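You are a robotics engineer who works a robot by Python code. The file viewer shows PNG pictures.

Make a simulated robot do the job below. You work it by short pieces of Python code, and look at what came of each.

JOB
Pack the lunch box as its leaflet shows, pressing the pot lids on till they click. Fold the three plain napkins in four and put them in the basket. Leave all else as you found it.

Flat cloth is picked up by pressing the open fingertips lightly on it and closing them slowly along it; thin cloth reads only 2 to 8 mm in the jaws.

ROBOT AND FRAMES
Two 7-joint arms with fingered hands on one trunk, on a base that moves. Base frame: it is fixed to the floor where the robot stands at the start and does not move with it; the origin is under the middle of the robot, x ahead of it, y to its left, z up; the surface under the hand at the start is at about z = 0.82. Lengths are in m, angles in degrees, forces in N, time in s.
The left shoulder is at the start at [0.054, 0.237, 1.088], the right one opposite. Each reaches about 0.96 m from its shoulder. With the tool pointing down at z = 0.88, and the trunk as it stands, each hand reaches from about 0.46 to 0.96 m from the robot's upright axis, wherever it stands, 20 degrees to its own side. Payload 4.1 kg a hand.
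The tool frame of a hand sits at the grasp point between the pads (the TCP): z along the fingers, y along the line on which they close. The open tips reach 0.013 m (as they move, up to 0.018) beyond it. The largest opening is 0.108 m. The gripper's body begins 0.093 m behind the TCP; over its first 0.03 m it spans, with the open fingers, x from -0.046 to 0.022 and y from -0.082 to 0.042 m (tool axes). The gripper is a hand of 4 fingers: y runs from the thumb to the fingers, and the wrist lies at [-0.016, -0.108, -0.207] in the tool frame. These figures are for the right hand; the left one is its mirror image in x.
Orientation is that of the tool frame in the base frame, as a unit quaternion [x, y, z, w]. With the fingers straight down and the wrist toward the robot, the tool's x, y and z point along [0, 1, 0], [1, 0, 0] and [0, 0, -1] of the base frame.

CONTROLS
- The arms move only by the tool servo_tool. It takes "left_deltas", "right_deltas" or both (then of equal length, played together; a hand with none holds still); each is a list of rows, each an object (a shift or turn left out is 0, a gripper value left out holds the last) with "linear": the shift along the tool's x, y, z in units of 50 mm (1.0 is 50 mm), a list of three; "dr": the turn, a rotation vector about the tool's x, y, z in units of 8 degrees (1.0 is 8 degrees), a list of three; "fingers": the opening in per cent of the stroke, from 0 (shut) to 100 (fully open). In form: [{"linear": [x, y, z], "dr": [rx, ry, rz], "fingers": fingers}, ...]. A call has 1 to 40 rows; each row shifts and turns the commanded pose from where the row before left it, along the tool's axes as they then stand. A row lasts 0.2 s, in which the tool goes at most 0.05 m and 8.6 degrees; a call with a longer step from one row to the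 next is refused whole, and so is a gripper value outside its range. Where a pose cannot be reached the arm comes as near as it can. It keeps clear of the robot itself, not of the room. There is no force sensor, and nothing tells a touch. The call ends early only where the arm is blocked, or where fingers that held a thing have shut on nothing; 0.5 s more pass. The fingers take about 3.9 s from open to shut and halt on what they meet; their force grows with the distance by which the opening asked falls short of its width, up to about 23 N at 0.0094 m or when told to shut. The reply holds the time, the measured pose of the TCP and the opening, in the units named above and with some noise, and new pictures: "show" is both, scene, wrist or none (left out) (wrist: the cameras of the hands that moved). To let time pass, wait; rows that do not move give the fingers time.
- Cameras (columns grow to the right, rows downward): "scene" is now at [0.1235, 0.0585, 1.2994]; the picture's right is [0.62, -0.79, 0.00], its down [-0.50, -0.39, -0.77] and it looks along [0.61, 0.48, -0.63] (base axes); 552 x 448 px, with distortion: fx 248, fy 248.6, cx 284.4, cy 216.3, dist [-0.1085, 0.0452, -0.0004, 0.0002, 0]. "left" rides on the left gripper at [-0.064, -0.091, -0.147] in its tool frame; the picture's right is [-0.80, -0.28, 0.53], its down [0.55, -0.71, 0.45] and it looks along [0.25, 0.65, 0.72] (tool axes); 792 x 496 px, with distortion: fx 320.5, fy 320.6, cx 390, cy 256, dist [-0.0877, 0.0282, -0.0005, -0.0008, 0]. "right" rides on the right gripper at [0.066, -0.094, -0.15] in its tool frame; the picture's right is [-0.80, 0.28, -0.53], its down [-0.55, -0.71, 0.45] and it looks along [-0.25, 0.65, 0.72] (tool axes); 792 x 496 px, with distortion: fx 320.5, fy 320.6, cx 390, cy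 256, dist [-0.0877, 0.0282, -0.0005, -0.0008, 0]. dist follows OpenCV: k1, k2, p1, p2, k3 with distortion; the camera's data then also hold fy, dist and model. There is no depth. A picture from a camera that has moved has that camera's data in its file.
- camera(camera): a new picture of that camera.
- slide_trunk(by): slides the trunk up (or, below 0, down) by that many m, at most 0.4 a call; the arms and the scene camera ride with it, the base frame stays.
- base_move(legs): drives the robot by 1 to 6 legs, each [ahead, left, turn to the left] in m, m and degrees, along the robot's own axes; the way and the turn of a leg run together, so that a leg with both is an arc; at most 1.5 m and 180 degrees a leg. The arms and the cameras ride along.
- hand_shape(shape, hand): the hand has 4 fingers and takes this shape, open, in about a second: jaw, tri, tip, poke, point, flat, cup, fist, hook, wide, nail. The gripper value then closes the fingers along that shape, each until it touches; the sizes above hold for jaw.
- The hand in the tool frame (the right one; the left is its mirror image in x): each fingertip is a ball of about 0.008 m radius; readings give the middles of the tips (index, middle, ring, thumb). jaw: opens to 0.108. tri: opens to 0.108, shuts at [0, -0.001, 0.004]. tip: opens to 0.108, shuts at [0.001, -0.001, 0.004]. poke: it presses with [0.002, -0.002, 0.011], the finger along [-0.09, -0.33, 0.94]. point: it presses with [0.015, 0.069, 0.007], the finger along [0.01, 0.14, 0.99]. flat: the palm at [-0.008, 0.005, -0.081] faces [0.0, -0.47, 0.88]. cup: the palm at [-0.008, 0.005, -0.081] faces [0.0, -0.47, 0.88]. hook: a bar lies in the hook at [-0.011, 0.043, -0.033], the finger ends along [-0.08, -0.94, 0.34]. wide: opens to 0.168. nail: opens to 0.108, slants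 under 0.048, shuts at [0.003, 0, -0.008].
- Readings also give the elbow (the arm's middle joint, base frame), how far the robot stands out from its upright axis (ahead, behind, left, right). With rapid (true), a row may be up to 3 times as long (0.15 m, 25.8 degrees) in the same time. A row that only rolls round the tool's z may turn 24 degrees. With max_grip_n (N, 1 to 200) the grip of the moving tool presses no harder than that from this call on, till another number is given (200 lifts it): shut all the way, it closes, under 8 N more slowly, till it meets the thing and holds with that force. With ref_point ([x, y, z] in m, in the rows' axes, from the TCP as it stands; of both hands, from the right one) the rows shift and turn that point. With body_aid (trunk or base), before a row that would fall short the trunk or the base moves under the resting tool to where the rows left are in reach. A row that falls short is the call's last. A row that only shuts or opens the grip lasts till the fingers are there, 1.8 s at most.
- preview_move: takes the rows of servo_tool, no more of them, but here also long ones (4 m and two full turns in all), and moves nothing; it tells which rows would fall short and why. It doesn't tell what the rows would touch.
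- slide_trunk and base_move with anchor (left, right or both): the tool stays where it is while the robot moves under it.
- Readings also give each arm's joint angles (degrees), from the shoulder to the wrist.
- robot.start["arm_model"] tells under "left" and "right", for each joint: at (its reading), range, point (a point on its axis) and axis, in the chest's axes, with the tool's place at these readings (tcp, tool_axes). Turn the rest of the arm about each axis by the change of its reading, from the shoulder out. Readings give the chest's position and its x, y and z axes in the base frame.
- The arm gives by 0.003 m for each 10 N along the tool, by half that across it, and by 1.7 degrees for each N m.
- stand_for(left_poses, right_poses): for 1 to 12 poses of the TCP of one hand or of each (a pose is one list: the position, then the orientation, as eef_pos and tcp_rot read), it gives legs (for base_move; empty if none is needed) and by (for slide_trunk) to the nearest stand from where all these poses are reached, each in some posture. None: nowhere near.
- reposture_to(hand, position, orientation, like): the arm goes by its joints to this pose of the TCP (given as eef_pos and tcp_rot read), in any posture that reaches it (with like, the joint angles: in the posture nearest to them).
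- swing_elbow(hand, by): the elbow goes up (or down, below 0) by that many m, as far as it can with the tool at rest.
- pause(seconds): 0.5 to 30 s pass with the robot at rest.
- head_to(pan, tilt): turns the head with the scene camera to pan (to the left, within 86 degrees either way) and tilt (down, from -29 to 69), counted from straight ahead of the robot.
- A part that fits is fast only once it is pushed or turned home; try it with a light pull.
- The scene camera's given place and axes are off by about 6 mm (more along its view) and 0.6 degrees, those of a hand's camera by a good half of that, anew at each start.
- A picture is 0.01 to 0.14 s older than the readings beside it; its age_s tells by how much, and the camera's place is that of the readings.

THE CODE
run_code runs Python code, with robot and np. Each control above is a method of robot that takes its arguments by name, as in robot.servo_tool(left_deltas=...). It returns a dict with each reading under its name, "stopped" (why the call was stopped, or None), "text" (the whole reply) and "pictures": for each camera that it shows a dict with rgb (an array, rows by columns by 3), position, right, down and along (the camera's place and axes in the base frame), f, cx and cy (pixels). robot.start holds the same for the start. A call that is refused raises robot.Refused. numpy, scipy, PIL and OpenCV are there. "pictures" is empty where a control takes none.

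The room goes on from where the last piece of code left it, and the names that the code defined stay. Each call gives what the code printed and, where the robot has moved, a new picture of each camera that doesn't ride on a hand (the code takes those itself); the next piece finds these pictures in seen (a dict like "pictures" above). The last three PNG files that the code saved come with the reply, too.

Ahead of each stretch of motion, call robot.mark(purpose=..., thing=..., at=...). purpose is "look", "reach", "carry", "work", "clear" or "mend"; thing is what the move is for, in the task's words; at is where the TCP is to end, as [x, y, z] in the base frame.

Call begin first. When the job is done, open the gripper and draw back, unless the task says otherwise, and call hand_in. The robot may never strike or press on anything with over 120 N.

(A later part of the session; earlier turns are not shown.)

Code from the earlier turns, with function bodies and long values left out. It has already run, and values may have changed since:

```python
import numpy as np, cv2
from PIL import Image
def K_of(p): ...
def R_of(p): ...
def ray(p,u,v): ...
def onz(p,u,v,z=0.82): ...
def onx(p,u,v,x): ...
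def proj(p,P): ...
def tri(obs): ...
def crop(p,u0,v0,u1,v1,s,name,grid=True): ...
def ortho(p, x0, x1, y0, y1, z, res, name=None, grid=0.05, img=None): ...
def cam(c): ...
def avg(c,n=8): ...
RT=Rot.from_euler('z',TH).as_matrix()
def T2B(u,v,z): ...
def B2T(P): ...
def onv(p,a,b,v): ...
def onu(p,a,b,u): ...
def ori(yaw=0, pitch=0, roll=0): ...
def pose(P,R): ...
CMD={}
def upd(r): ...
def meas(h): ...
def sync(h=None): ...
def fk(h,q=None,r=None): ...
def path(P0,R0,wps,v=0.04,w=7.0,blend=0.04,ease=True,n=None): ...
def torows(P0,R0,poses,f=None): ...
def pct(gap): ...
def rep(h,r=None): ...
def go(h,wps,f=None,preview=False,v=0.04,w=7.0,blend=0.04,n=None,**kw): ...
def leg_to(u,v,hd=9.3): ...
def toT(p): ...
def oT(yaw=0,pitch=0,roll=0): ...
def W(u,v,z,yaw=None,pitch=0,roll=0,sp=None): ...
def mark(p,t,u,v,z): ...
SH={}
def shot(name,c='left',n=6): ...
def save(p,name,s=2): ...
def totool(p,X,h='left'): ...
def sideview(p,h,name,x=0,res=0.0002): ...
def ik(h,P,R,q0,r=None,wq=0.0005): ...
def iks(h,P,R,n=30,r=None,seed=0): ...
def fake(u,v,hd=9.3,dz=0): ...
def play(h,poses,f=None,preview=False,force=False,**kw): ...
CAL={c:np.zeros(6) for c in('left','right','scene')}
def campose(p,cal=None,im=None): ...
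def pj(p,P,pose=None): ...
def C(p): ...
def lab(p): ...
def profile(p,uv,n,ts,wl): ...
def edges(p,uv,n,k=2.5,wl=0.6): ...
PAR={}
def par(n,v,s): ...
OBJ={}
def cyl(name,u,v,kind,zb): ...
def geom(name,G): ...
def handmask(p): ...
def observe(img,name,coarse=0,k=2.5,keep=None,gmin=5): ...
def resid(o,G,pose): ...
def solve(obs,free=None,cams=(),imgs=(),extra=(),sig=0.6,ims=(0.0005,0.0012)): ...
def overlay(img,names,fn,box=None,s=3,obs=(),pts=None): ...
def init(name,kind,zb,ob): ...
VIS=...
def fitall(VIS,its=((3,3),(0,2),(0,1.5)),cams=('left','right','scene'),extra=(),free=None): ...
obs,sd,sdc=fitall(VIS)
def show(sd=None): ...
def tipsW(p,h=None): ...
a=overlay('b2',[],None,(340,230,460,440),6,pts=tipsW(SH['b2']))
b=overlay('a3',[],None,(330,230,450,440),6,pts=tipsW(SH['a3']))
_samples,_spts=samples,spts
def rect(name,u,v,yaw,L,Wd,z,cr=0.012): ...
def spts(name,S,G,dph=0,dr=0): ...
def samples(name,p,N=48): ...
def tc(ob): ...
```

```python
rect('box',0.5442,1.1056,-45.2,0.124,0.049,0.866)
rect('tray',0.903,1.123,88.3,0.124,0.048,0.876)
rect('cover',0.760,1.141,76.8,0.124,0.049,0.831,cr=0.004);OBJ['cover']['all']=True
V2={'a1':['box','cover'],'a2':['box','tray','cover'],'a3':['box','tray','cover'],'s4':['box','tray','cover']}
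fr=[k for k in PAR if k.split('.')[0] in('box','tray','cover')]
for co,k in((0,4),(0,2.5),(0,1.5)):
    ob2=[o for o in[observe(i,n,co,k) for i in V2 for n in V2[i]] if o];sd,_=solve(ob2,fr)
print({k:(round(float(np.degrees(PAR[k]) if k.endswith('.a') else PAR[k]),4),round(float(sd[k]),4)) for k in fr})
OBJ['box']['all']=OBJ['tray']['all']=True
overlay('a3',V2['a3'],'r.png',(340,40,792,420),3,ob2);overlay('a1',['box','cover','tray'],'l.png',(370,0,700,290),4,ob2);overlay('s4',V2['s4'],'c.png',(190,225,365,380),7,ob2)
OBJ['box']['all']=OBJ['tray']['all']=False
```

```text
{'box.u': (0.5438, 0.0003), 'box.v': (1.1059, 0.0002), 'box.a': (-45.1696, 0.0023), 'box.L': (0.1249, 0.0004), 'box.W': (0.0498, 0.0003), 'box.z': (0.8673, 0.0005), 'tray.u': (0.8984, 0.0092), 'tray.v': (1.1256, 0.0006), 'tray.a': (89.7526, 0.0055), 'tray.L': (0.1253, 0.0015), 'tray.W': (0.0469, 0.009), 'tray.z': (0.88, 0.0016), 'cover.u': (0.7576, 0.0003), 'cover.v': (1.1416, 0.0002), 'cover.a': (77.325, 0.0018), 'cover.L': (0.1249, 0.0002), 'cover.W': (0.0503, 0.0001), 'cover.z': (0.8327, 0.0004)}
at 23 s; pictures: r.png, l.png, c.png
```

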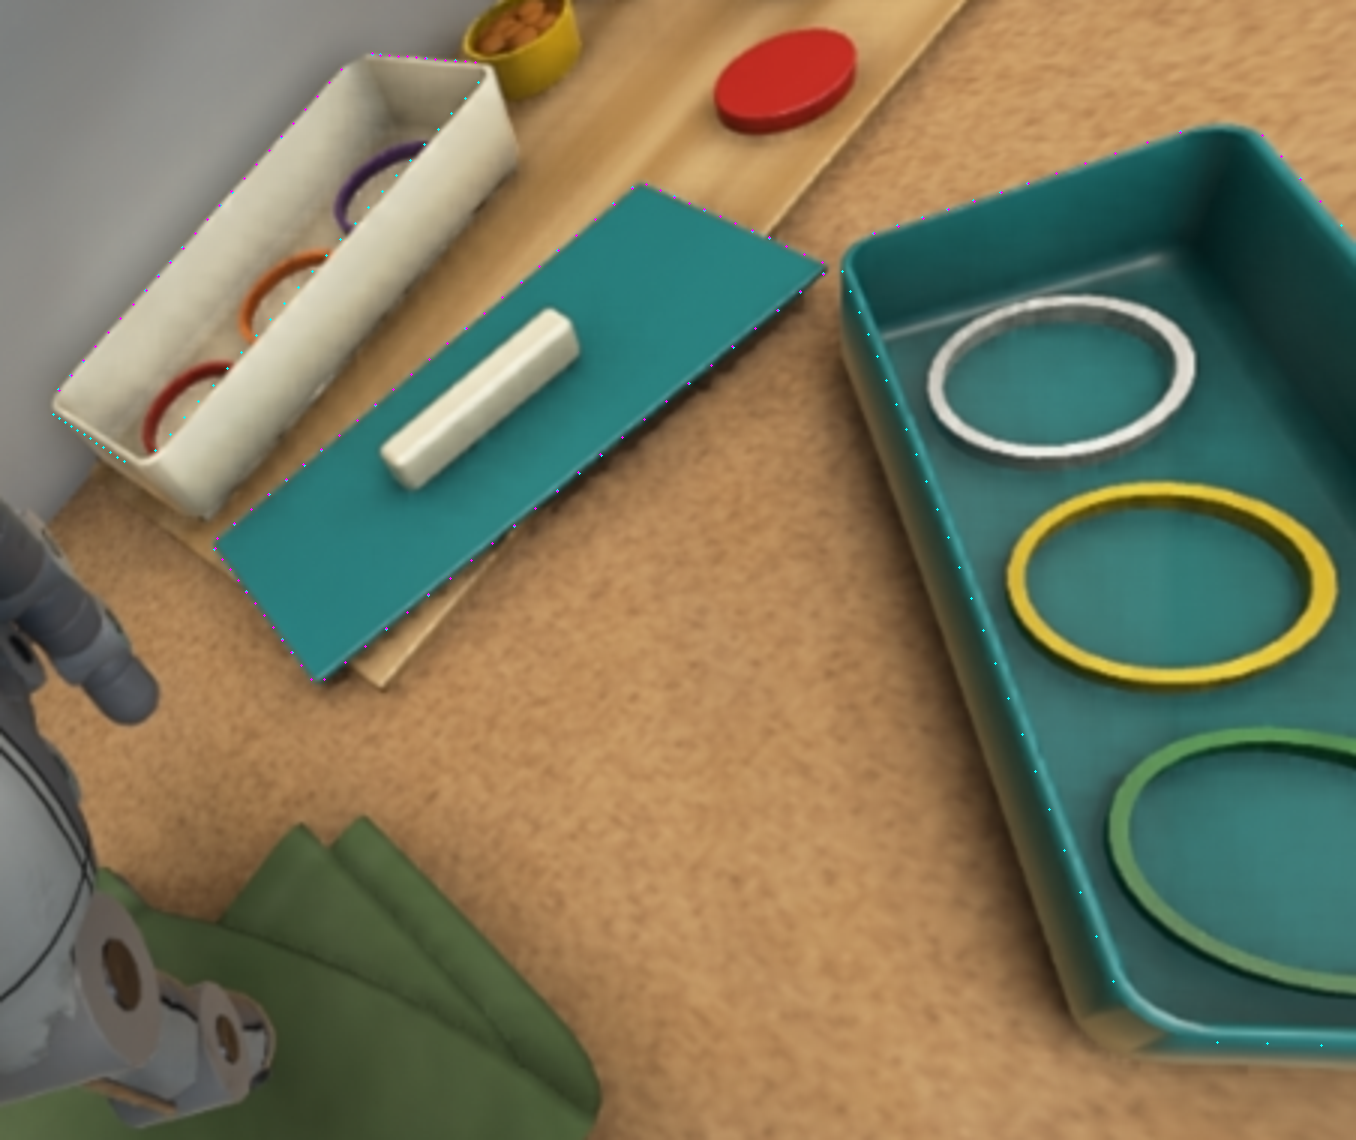

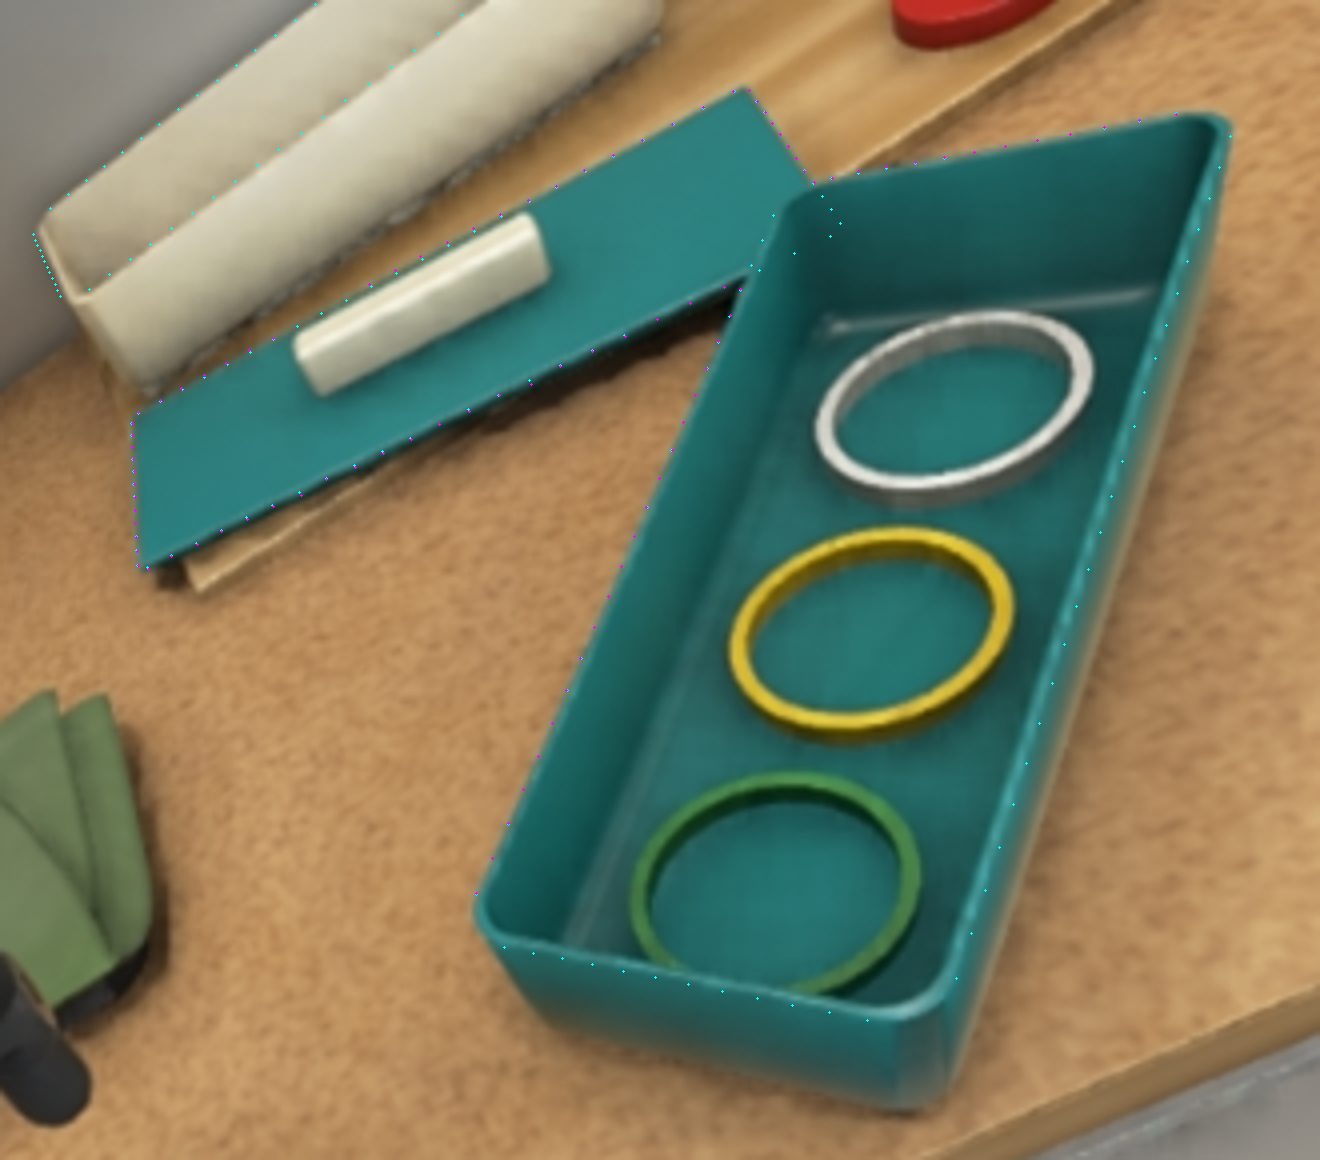

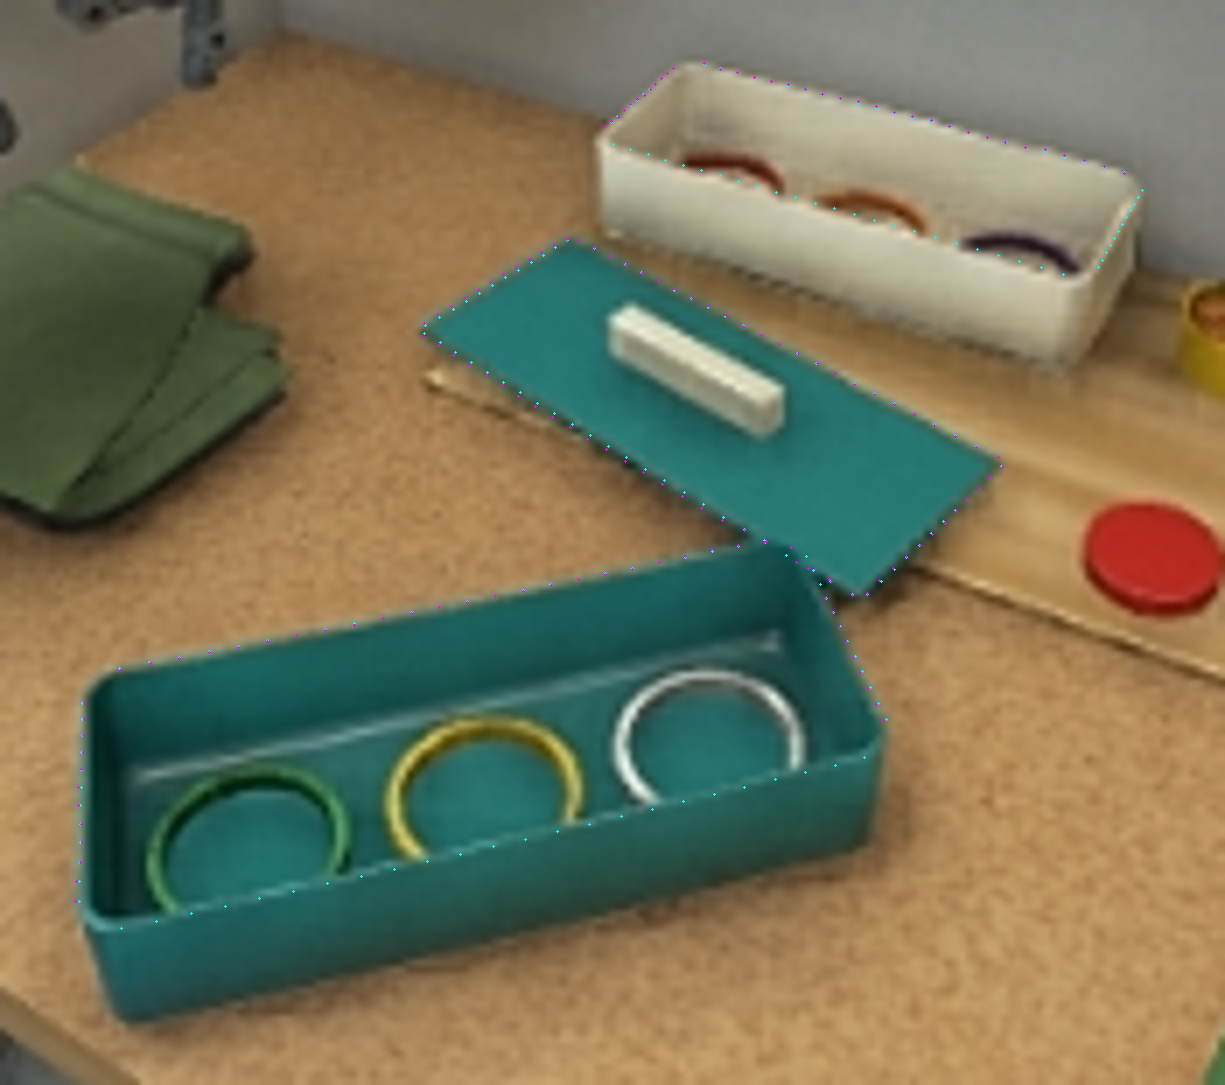

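```python
def uvof(n): return np.array([PAR[n+'.u'],PAR[n+'.v']])
def over(n,z,yaw=0,off=(-0.0012,0),sp=None):
    # TCP pose that puts the tool point off=(x,y) over the object's centre
    R=RT.T@oT(yaw).as_matrix();c=uvof(n)-(R@[off[0],off[1],0])[:2];return W(c[0],c[1],z,yaw,sp=sp)
mark('reach','green pot',*uvof('green'),0.8475)
go('right',[W(0.875,0.70,0.915,0),over('green',0.878)],f=pct(0.064),v=0.035)
p=shot('b3','right');print(p['right_tips'])
VIS['b3']=['purple','red','green','white','glid','plid']
obs,sd,sdc=fitall(VIS,its=((2,2),(0,1.5)))
show();print(SH['b3']['im'].round(4),sdc[:18].round(4))
overlay('b3',VIS['b3'],'r.png',(0,100,560,496),3,obs,pts=tipsW(p))
```

```text
right t 25.2 T [0.8969 0.7015 0.8786] err mm [ 1.6 -0.5  0.6] rot err [ 0.   0.  -0.2] gap 0.0637 q [78.7, 54.5, -68.6, 74.7, -116.9, 66.4, -128.2] elbow [0.57 0.43 1.11] stopped None
[[-0.0006  0.0388  0.0039]
 [-0.0108 -0.0043 -0.0509]
 [-0.0266 -0.0082 -0.0605]
 [-0.0041 -0.0397  0.0019]]
{'board': 0.8253, 'floor': 0.8294, 'pot.r': 0.0271, 'pot.rb': 0.0265, 'pot.h': 0.0262, 'big.r': 0.0269, 'big.rb': 0.0267, 'big.h': 0.0351, 'org.r': 0.0275, 'org.rb': 0.026, 'org.h': 0.0345, 'lid.r': 0.0266, 'lid.h': 0.0084, 'ring.r': 0.032, 'ring.ri': 0.0282, 'ring.h': 0.0006, 'wring.r': 0.0321, 'wring.ri': 0.0282, 'wring.h': 0.0005, 'yellow.u': 0.8974, 'yellow.v': 0.9398, 'purple.u': 0.8968, 'purple.v': 0.8599, 'red.u': 0.8965, 'red.v': 0.7801, 'green.u': 0.8964, 'green.v': 0.7002, 'orange.u': 0.8959, 'orange.v': 0.6202, 'white.u': 0.7951, 'white.v': 0.8533, 'rlid.u': 0.7574, 'rlid.v': 0.9405, 'glid.u': 0.7769, 'glid.v': 0.7806, 'plid.u': 0.7765, 'plid.v': 0.7006, 'ylid.u': 0.811, 'ylid.v': 0.6197, 'wring.u': 0.5993, 'wring.v': 1.0504, 'yring.u': 0.5443, 'yring.v': 1.1058, 'gring.u': 0.4894, 'gring.v': 1.1612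, 'box.u': 0.5442, 'box.v': 1.1056, 'box.a': -0.7889, 'box.L': 0.124, 'box.W': 0.049, 'box.z': 0.866, 'tray.u': 0.903, 'tray.v': 1.123, 'tray.a': 1.5411, 'tray.L': 0.124, 'tray.W': 0.048, 'tray.z': 0.876, 'cover.u': 0.76, 'cover.v': 1.141, 'cover.a': 1.3404, 'cover.L': 0.124, 'cover.W': 0.049, 'cover.z': 0.831}
left [-0.1  0.5 -6.6] [-0.35 -0.14 -0.05]
right [-1.5  1.1  5.8] [0.   0.1  0.34]
scene [2.1 5.1 1. ] [-0.13  0.35  0.65]
[-0.0005 -0.0002 -0.0005 -0.0003  0.0005  0.0004] [0.0021 0.0019 0.0019 0.0022 0.0023 0.0023 0.0017 0.0017 0.0017 0.0019
 0.0019 0.0018 0.0026 0.0027 0.0025 0.0031 0.0035 0.0025]
at 25 s; pictures: scene, r.png
```

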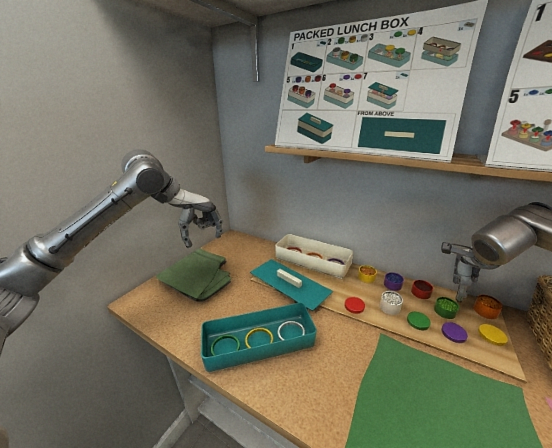

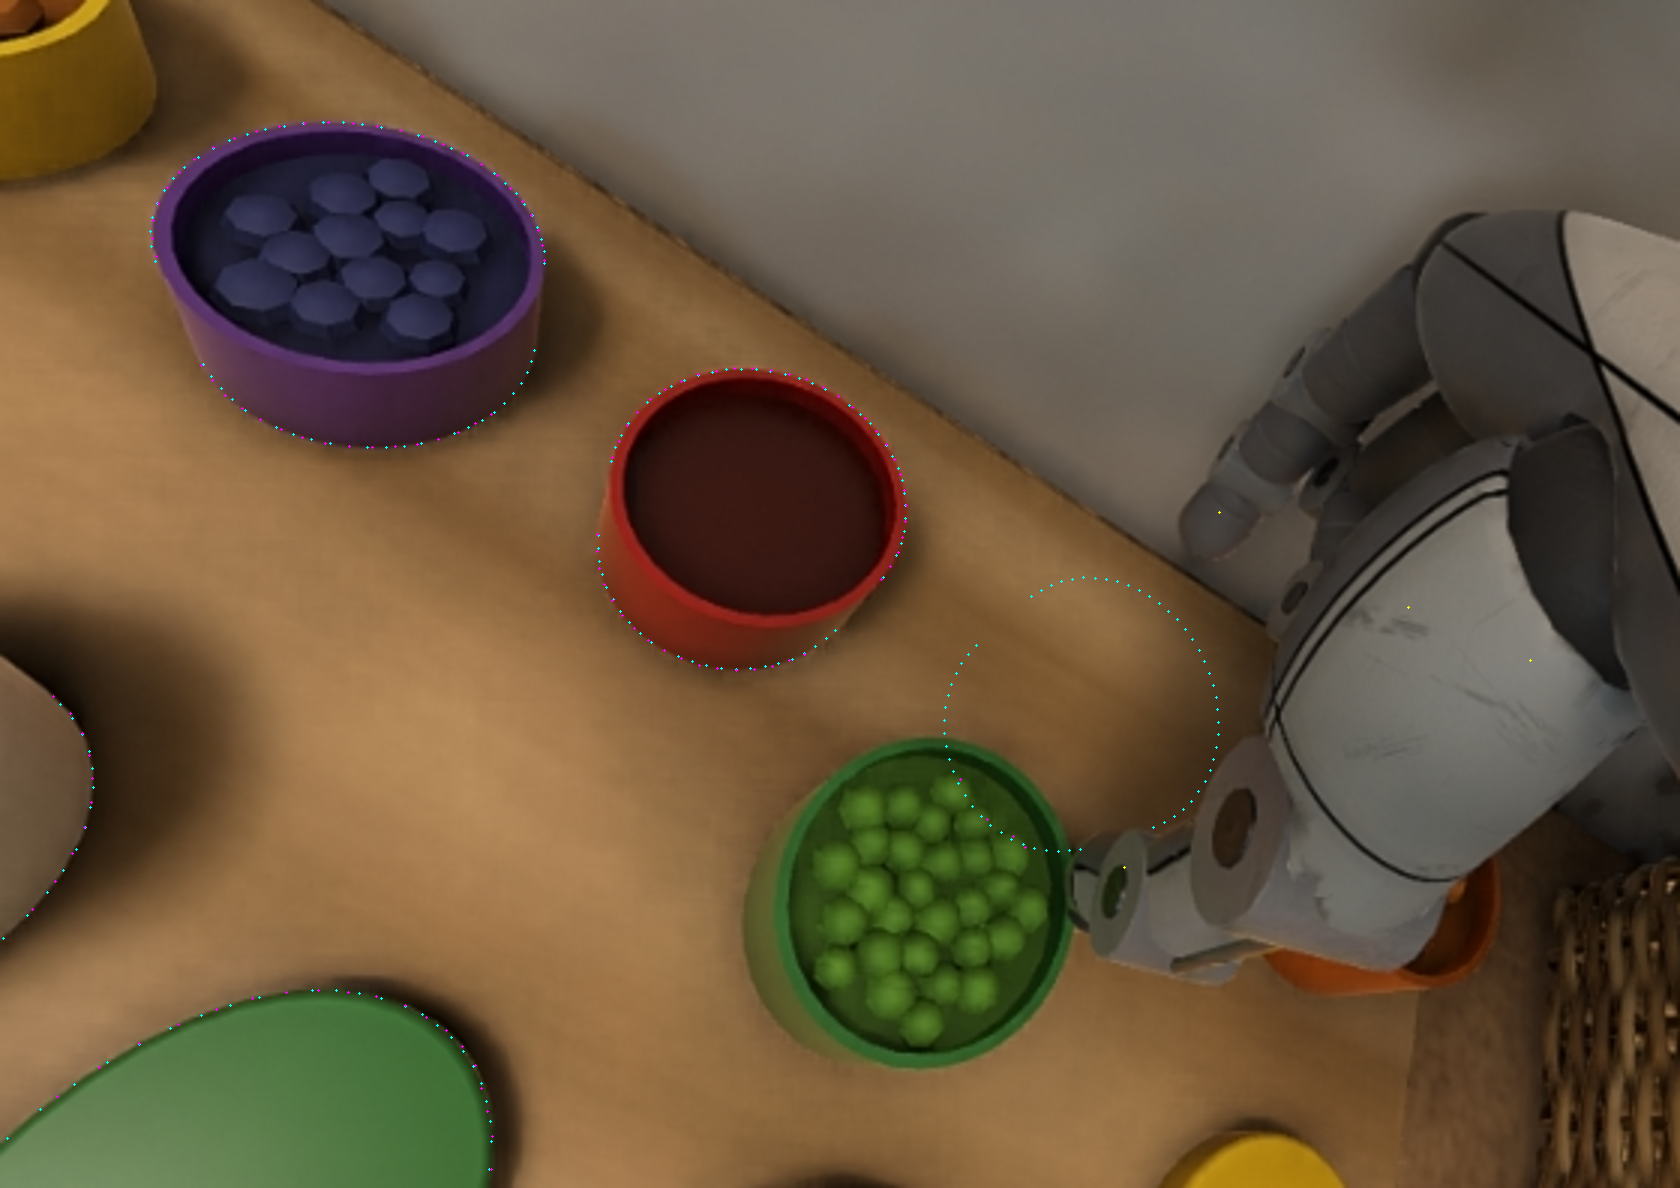

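```python
rect('box',0.5440,1.1060,-45.17,0.1249,0.0498,0.8673)
rect('tray',0.8984,1.1245,89.75,0.125,0.0475,0.879)
rect('cover',0.7576,1.1416,77.3,0.1249,0.0503,0.8327,cr=0.004);OBJ['cover']['all']=True
def freeof(VIS):
    ns=set(n for i in VIS for n in VIS[i]);ks=set(OBJ[n]['kind'] for n in ns);zs=set(z for n in ns for z in OBJ[n].get('zb','').split('+'))
    return [k for k in PAR if k.split('.')[0] in ns|ks or k in zs]
X=onz(C('b3'),926/3,100+902/3,0.8515);print(X)
cyl('green2',X[0],X[1],'pot','board')
VIS['b3']=['purple','red','green2','white','glid']
shot('s6','scene');VIS['s6']=['yellow','purple','red','orange','white','rlid','glid','plid','ylid']
obs,sd,sdc=fitall(VIS,its=((3,2),(0,1.5)),free=freeof(VIS))
print(uvof('green2'),uvof('green'))
overlay('b3',VIS['b3'],'r.png',(0,100,560,496),2,obs,pts=tipsW(SH['b3']))
overlay('s6',VIS['s6']+['green2','box','tray','cover','wring','yring','gring'],'c.png',(190,220,530,390),4)
```

```text
[0.84472432 0.718917   0.8515    ]
[0.84664082 0.71846643] [0.89614453 0.70023174]
at 25 s; pictures: r.png, c.png
```

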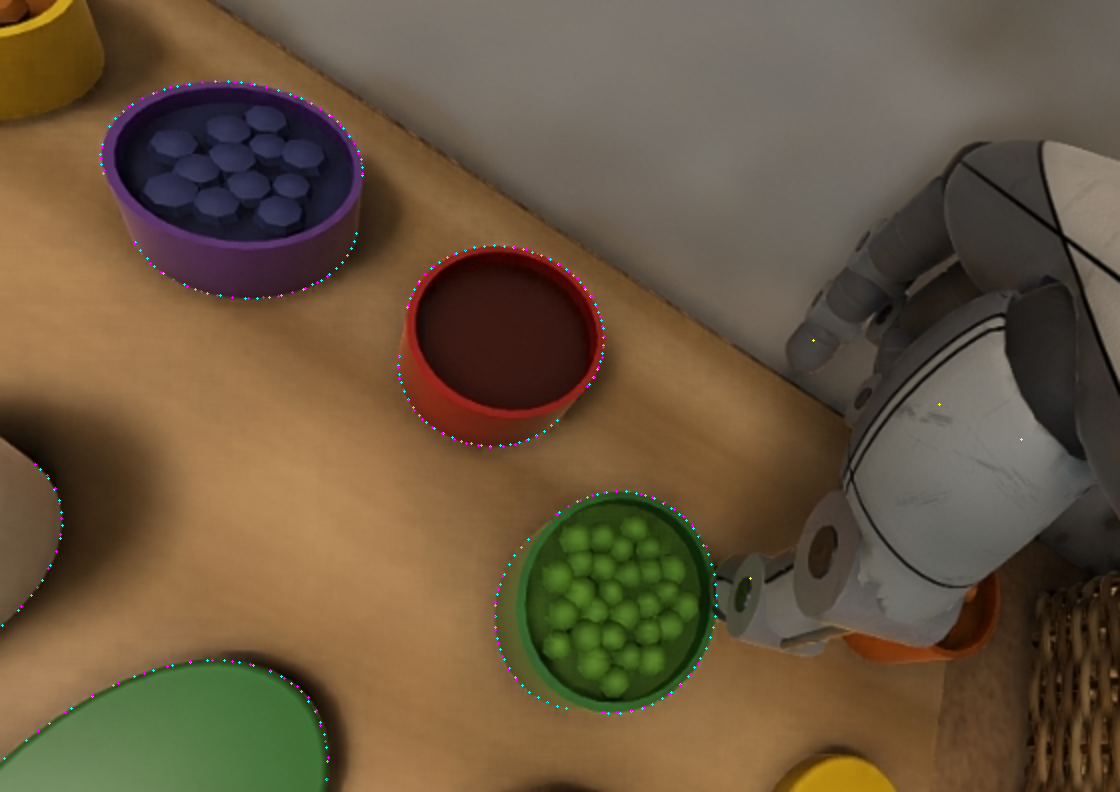

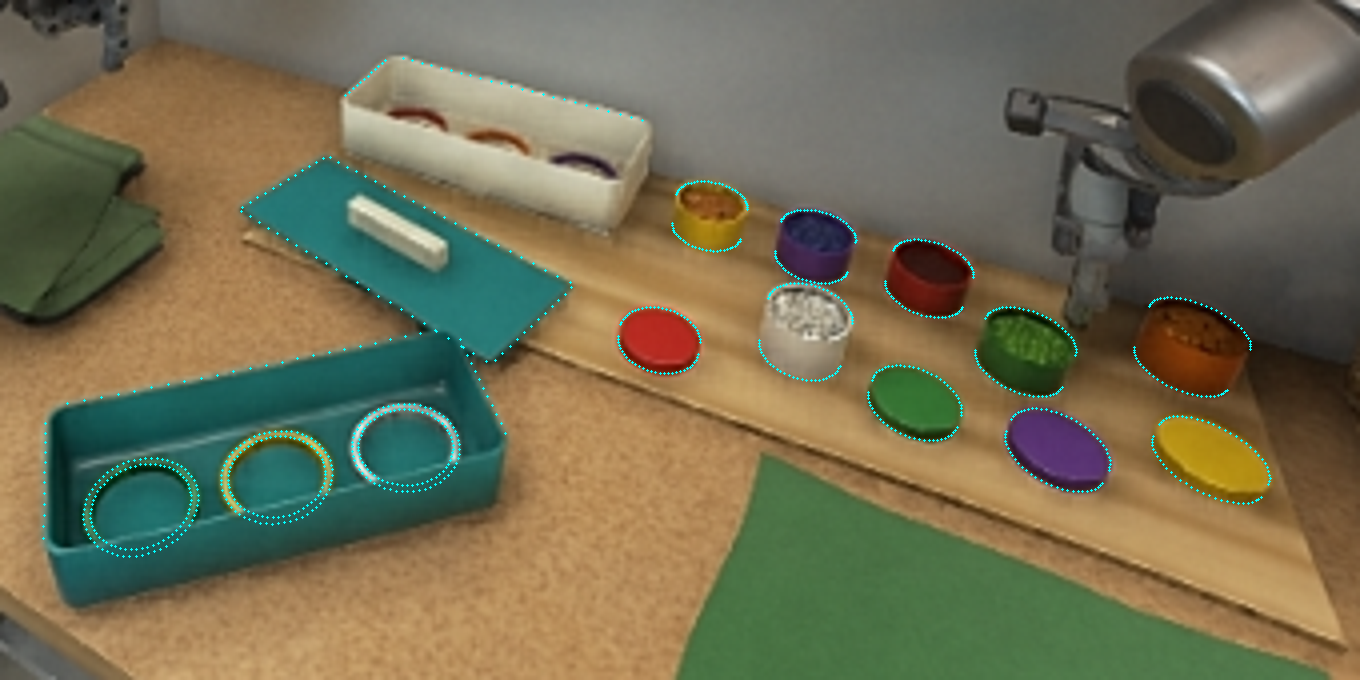

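```python
mark('reach','green pot',*uvof('green2'),0.8475)
go('right',[over('green2',0.877,sp=0.03),over('green2',0.8475,sp=0.015)],blend=0.008)
p=shot('b4','right')
overlay('b4',['green2','red','purple'],'r.png',(100,100,560,496),3,pts=tipsW(p))
```

```text
right t 26.6 T [0.8479 0.7191 0.8474] err mm [ 1.2 -0.5 -0.1] rot err [-0.   0.2 -0.2] gap 0.0637 q [76.8, 55.8, -70.3, 85.9, -121.4, 68.4, -117.6] elbow [0.57 0.42 1.1 ] stopped None
at 27 s; pictures: scene, r.png
```

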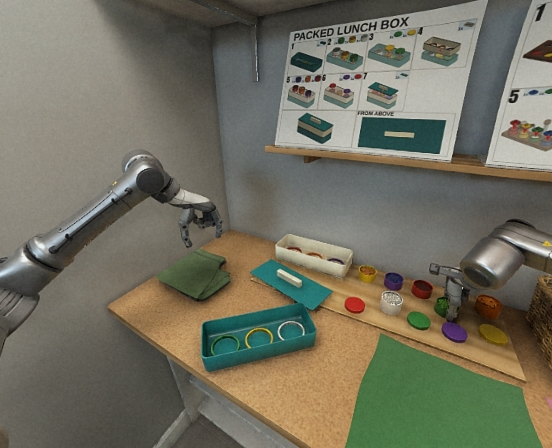

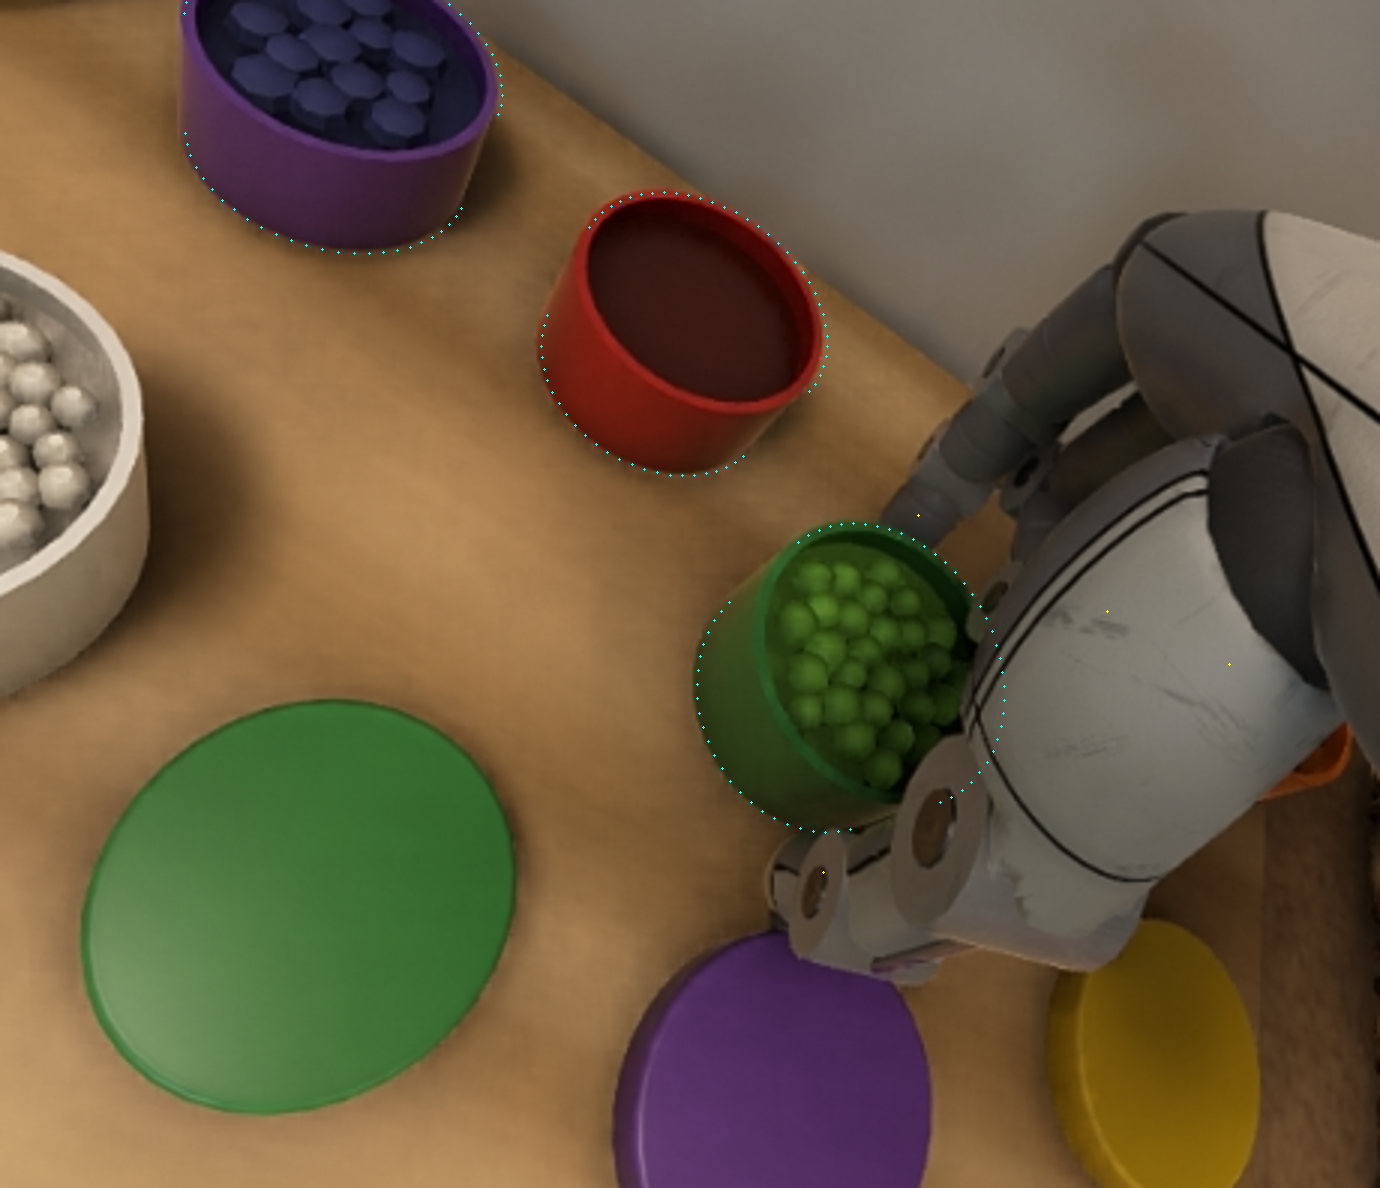

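```python
def grip(h,f,n=1,**kw):
    r=upd(robot.servo_tool(**{h+'_deltas':[{'fingers':float(f)}]*n},**kw));rep(h);print(r[h+'_fingertips']);return r
def up(h,dz,du=0,dv=0,sp=None): return (CMD[h][0]+T2B(du,dv,dz),None,sp)
grip('right',0,max_grip_n=8)
p=shot('b5','right')
mark('carry','green pot',*uvof('gring'),0.847)
go('right',[up('right',0.05,sp=0.02),W(0.76,0.83,0.92,0)],v=0.035,blend=0.025)
p=shot('b6','right');print(p['right_tips'])
a=overlay('b5',['green2'],None,(300,230,460,440),4,pts=tipsW(SH['b5']));b=overlay('b6',[],None,(300,230,460,440),4,pts=tipsW(p))
Image.fromarray(np.hstack([a,b])).save('c.png');save(p,'r.png')
```

```text
right t 28.1 T [0.848  0.7192 0.8478] err mm [ 1.3 -0.4  0.3] rot err [-0.   0.2 -0.2] gap 0.0485 q [76.8, 55.8, -70.3, 85.9, -121.4, 68.5, -117.7] elbow [0.57 0.42 1.1 ] stopped None
[[-0.0001, 0.0298, 0.0044], [-0.0095, -0.004, -0.0577], [-0.0263, -0.008, -0.0654], [-0.0035, -0.0355, 0.0032]]
right t 30.2 T [0.7606 0.8299 0.9202] err mm [ 0.6 -0.1  0.2] rot err [-0.2 -0.  -0.2] gap 0.0479 q [87.0, 47.7, -69.5, 96.2, -119.7, 84.7, -102.8] elbow [0.59 0.49 1.14] stopped None
[[-0.0001  0.0298  0.0044]
 [-0.0089 -0.002  -0.063 ]
 [-0.0279 -0.0052 -0.0711]
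 [-0.0035 -0.0355  0.0032]]
at 30 s; pictures: scene, c.png, r.png
```

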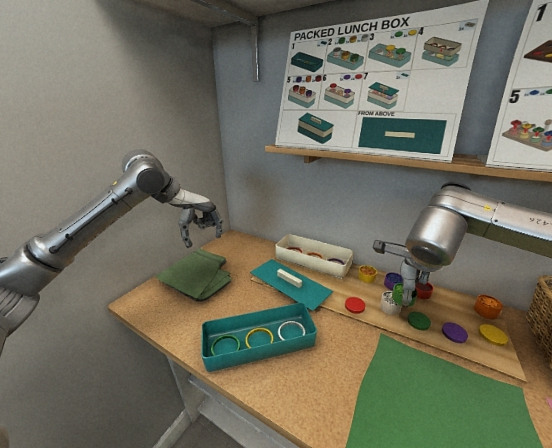

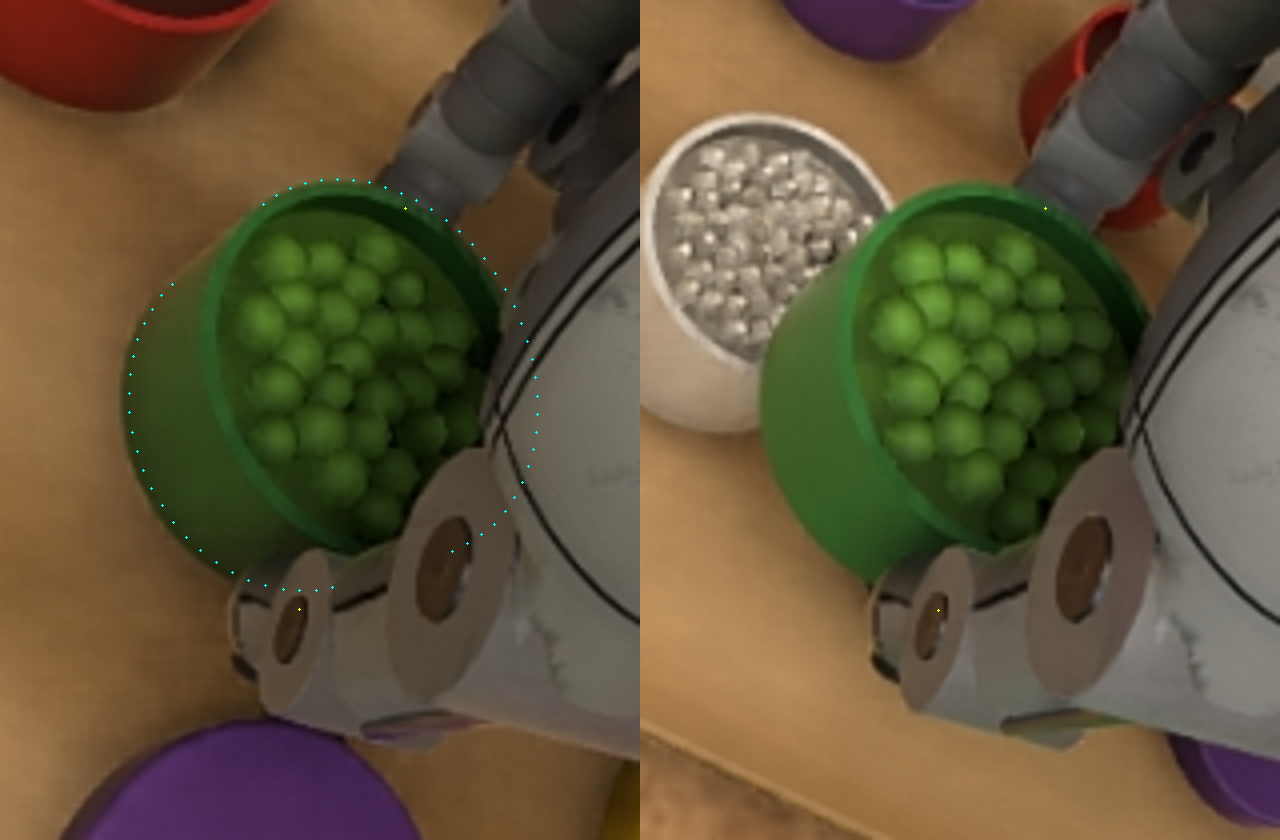

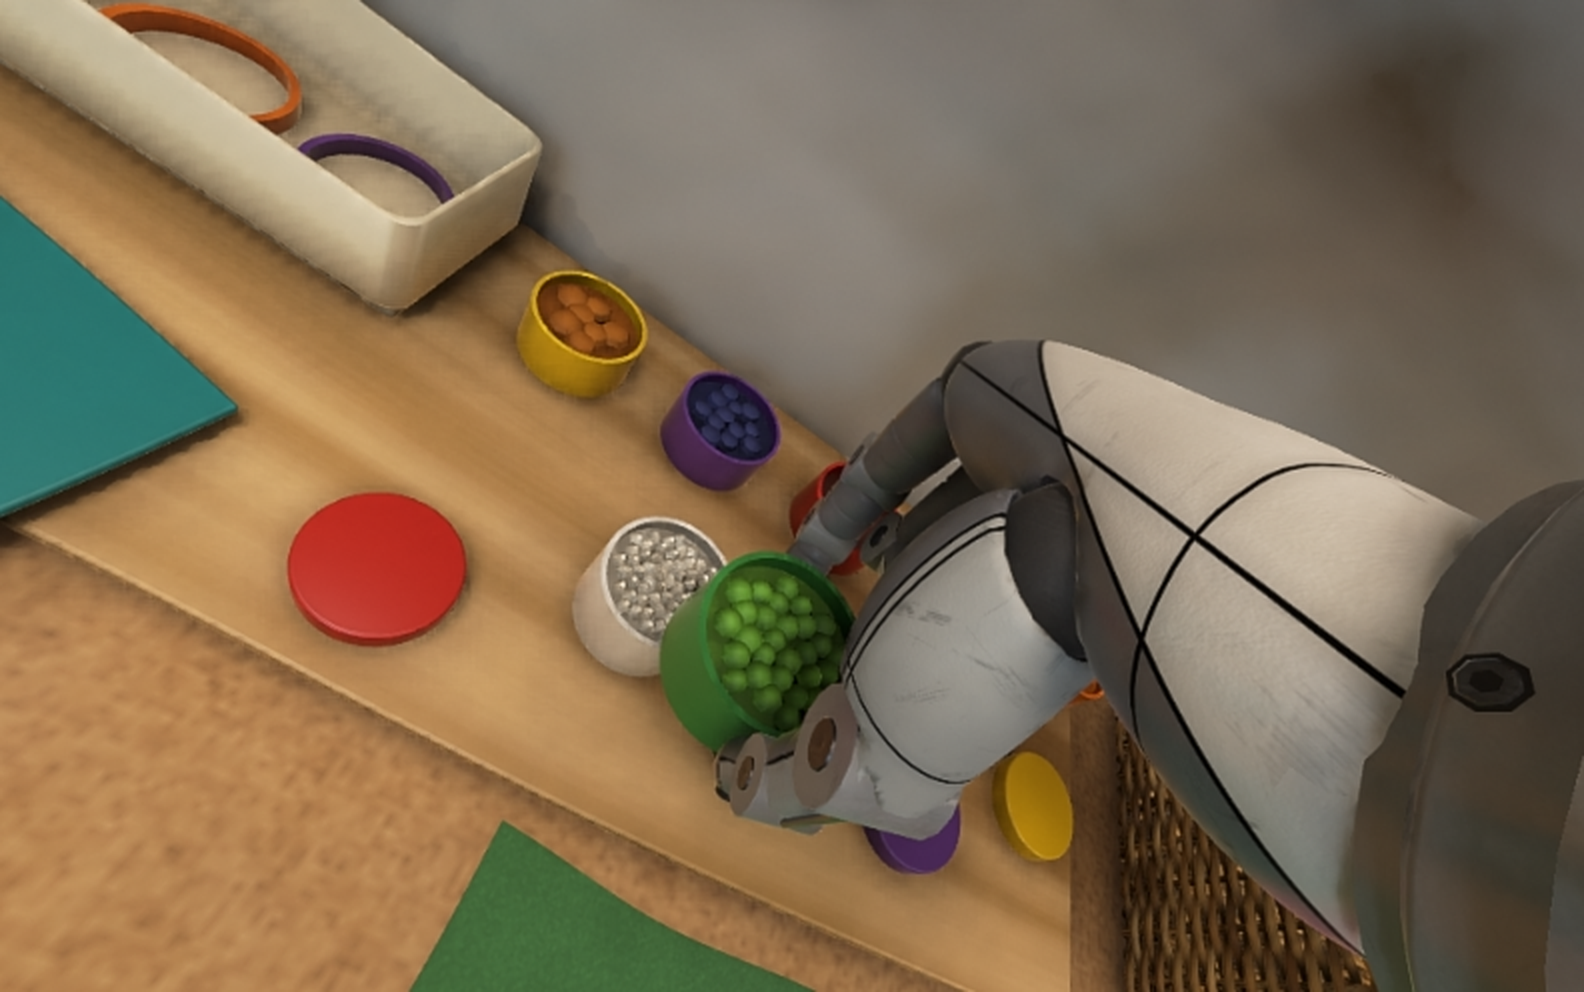

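```python
go('right',[W(0.57,1.02,0.915,2)],v=0.045)
shot('b7','right')
go('right',[over('gring',0.897,2,off=(-0.001,-0.002))],v=0.04)
p=shot('b8','right');q=shot('a4','left');shot('s7','scene')
overlay('b7',['gring','yring','wring','box'],'c.png',None,2)
overlay('b8',['gring','yring','wring','box'],'r.png',None,2)
overlay('a4',['gring','yring','wring','box'],'l.png',(500,50,792,450),3)
```

```text
right t 32.1 T [0.5717 1.0199 0.9138] err mm [ 1.7 -0.1 -1.2] rot err [ 0.1 -0.1 -0.2] gap 0.0479 q [98.7, 18.6, -72.6, 97.9, -117.4, 99.3, -75.4] elbow [0.59 0.69 1.16] stopped None
right t 33.9 T [0.4931 1.162  0.8953] err mm [ 1.8 -0.4 -1.7] rot err [-0.2 -0.  -0.2] gap 0.0479 q [102.4, -5.6, -69.4, 74.6, -121.7, 101.6, -75.8] elbow [0.51 0.83 1.14] stopped None
at 34 s; pictures: scene, c.png, r.png, l.png
```

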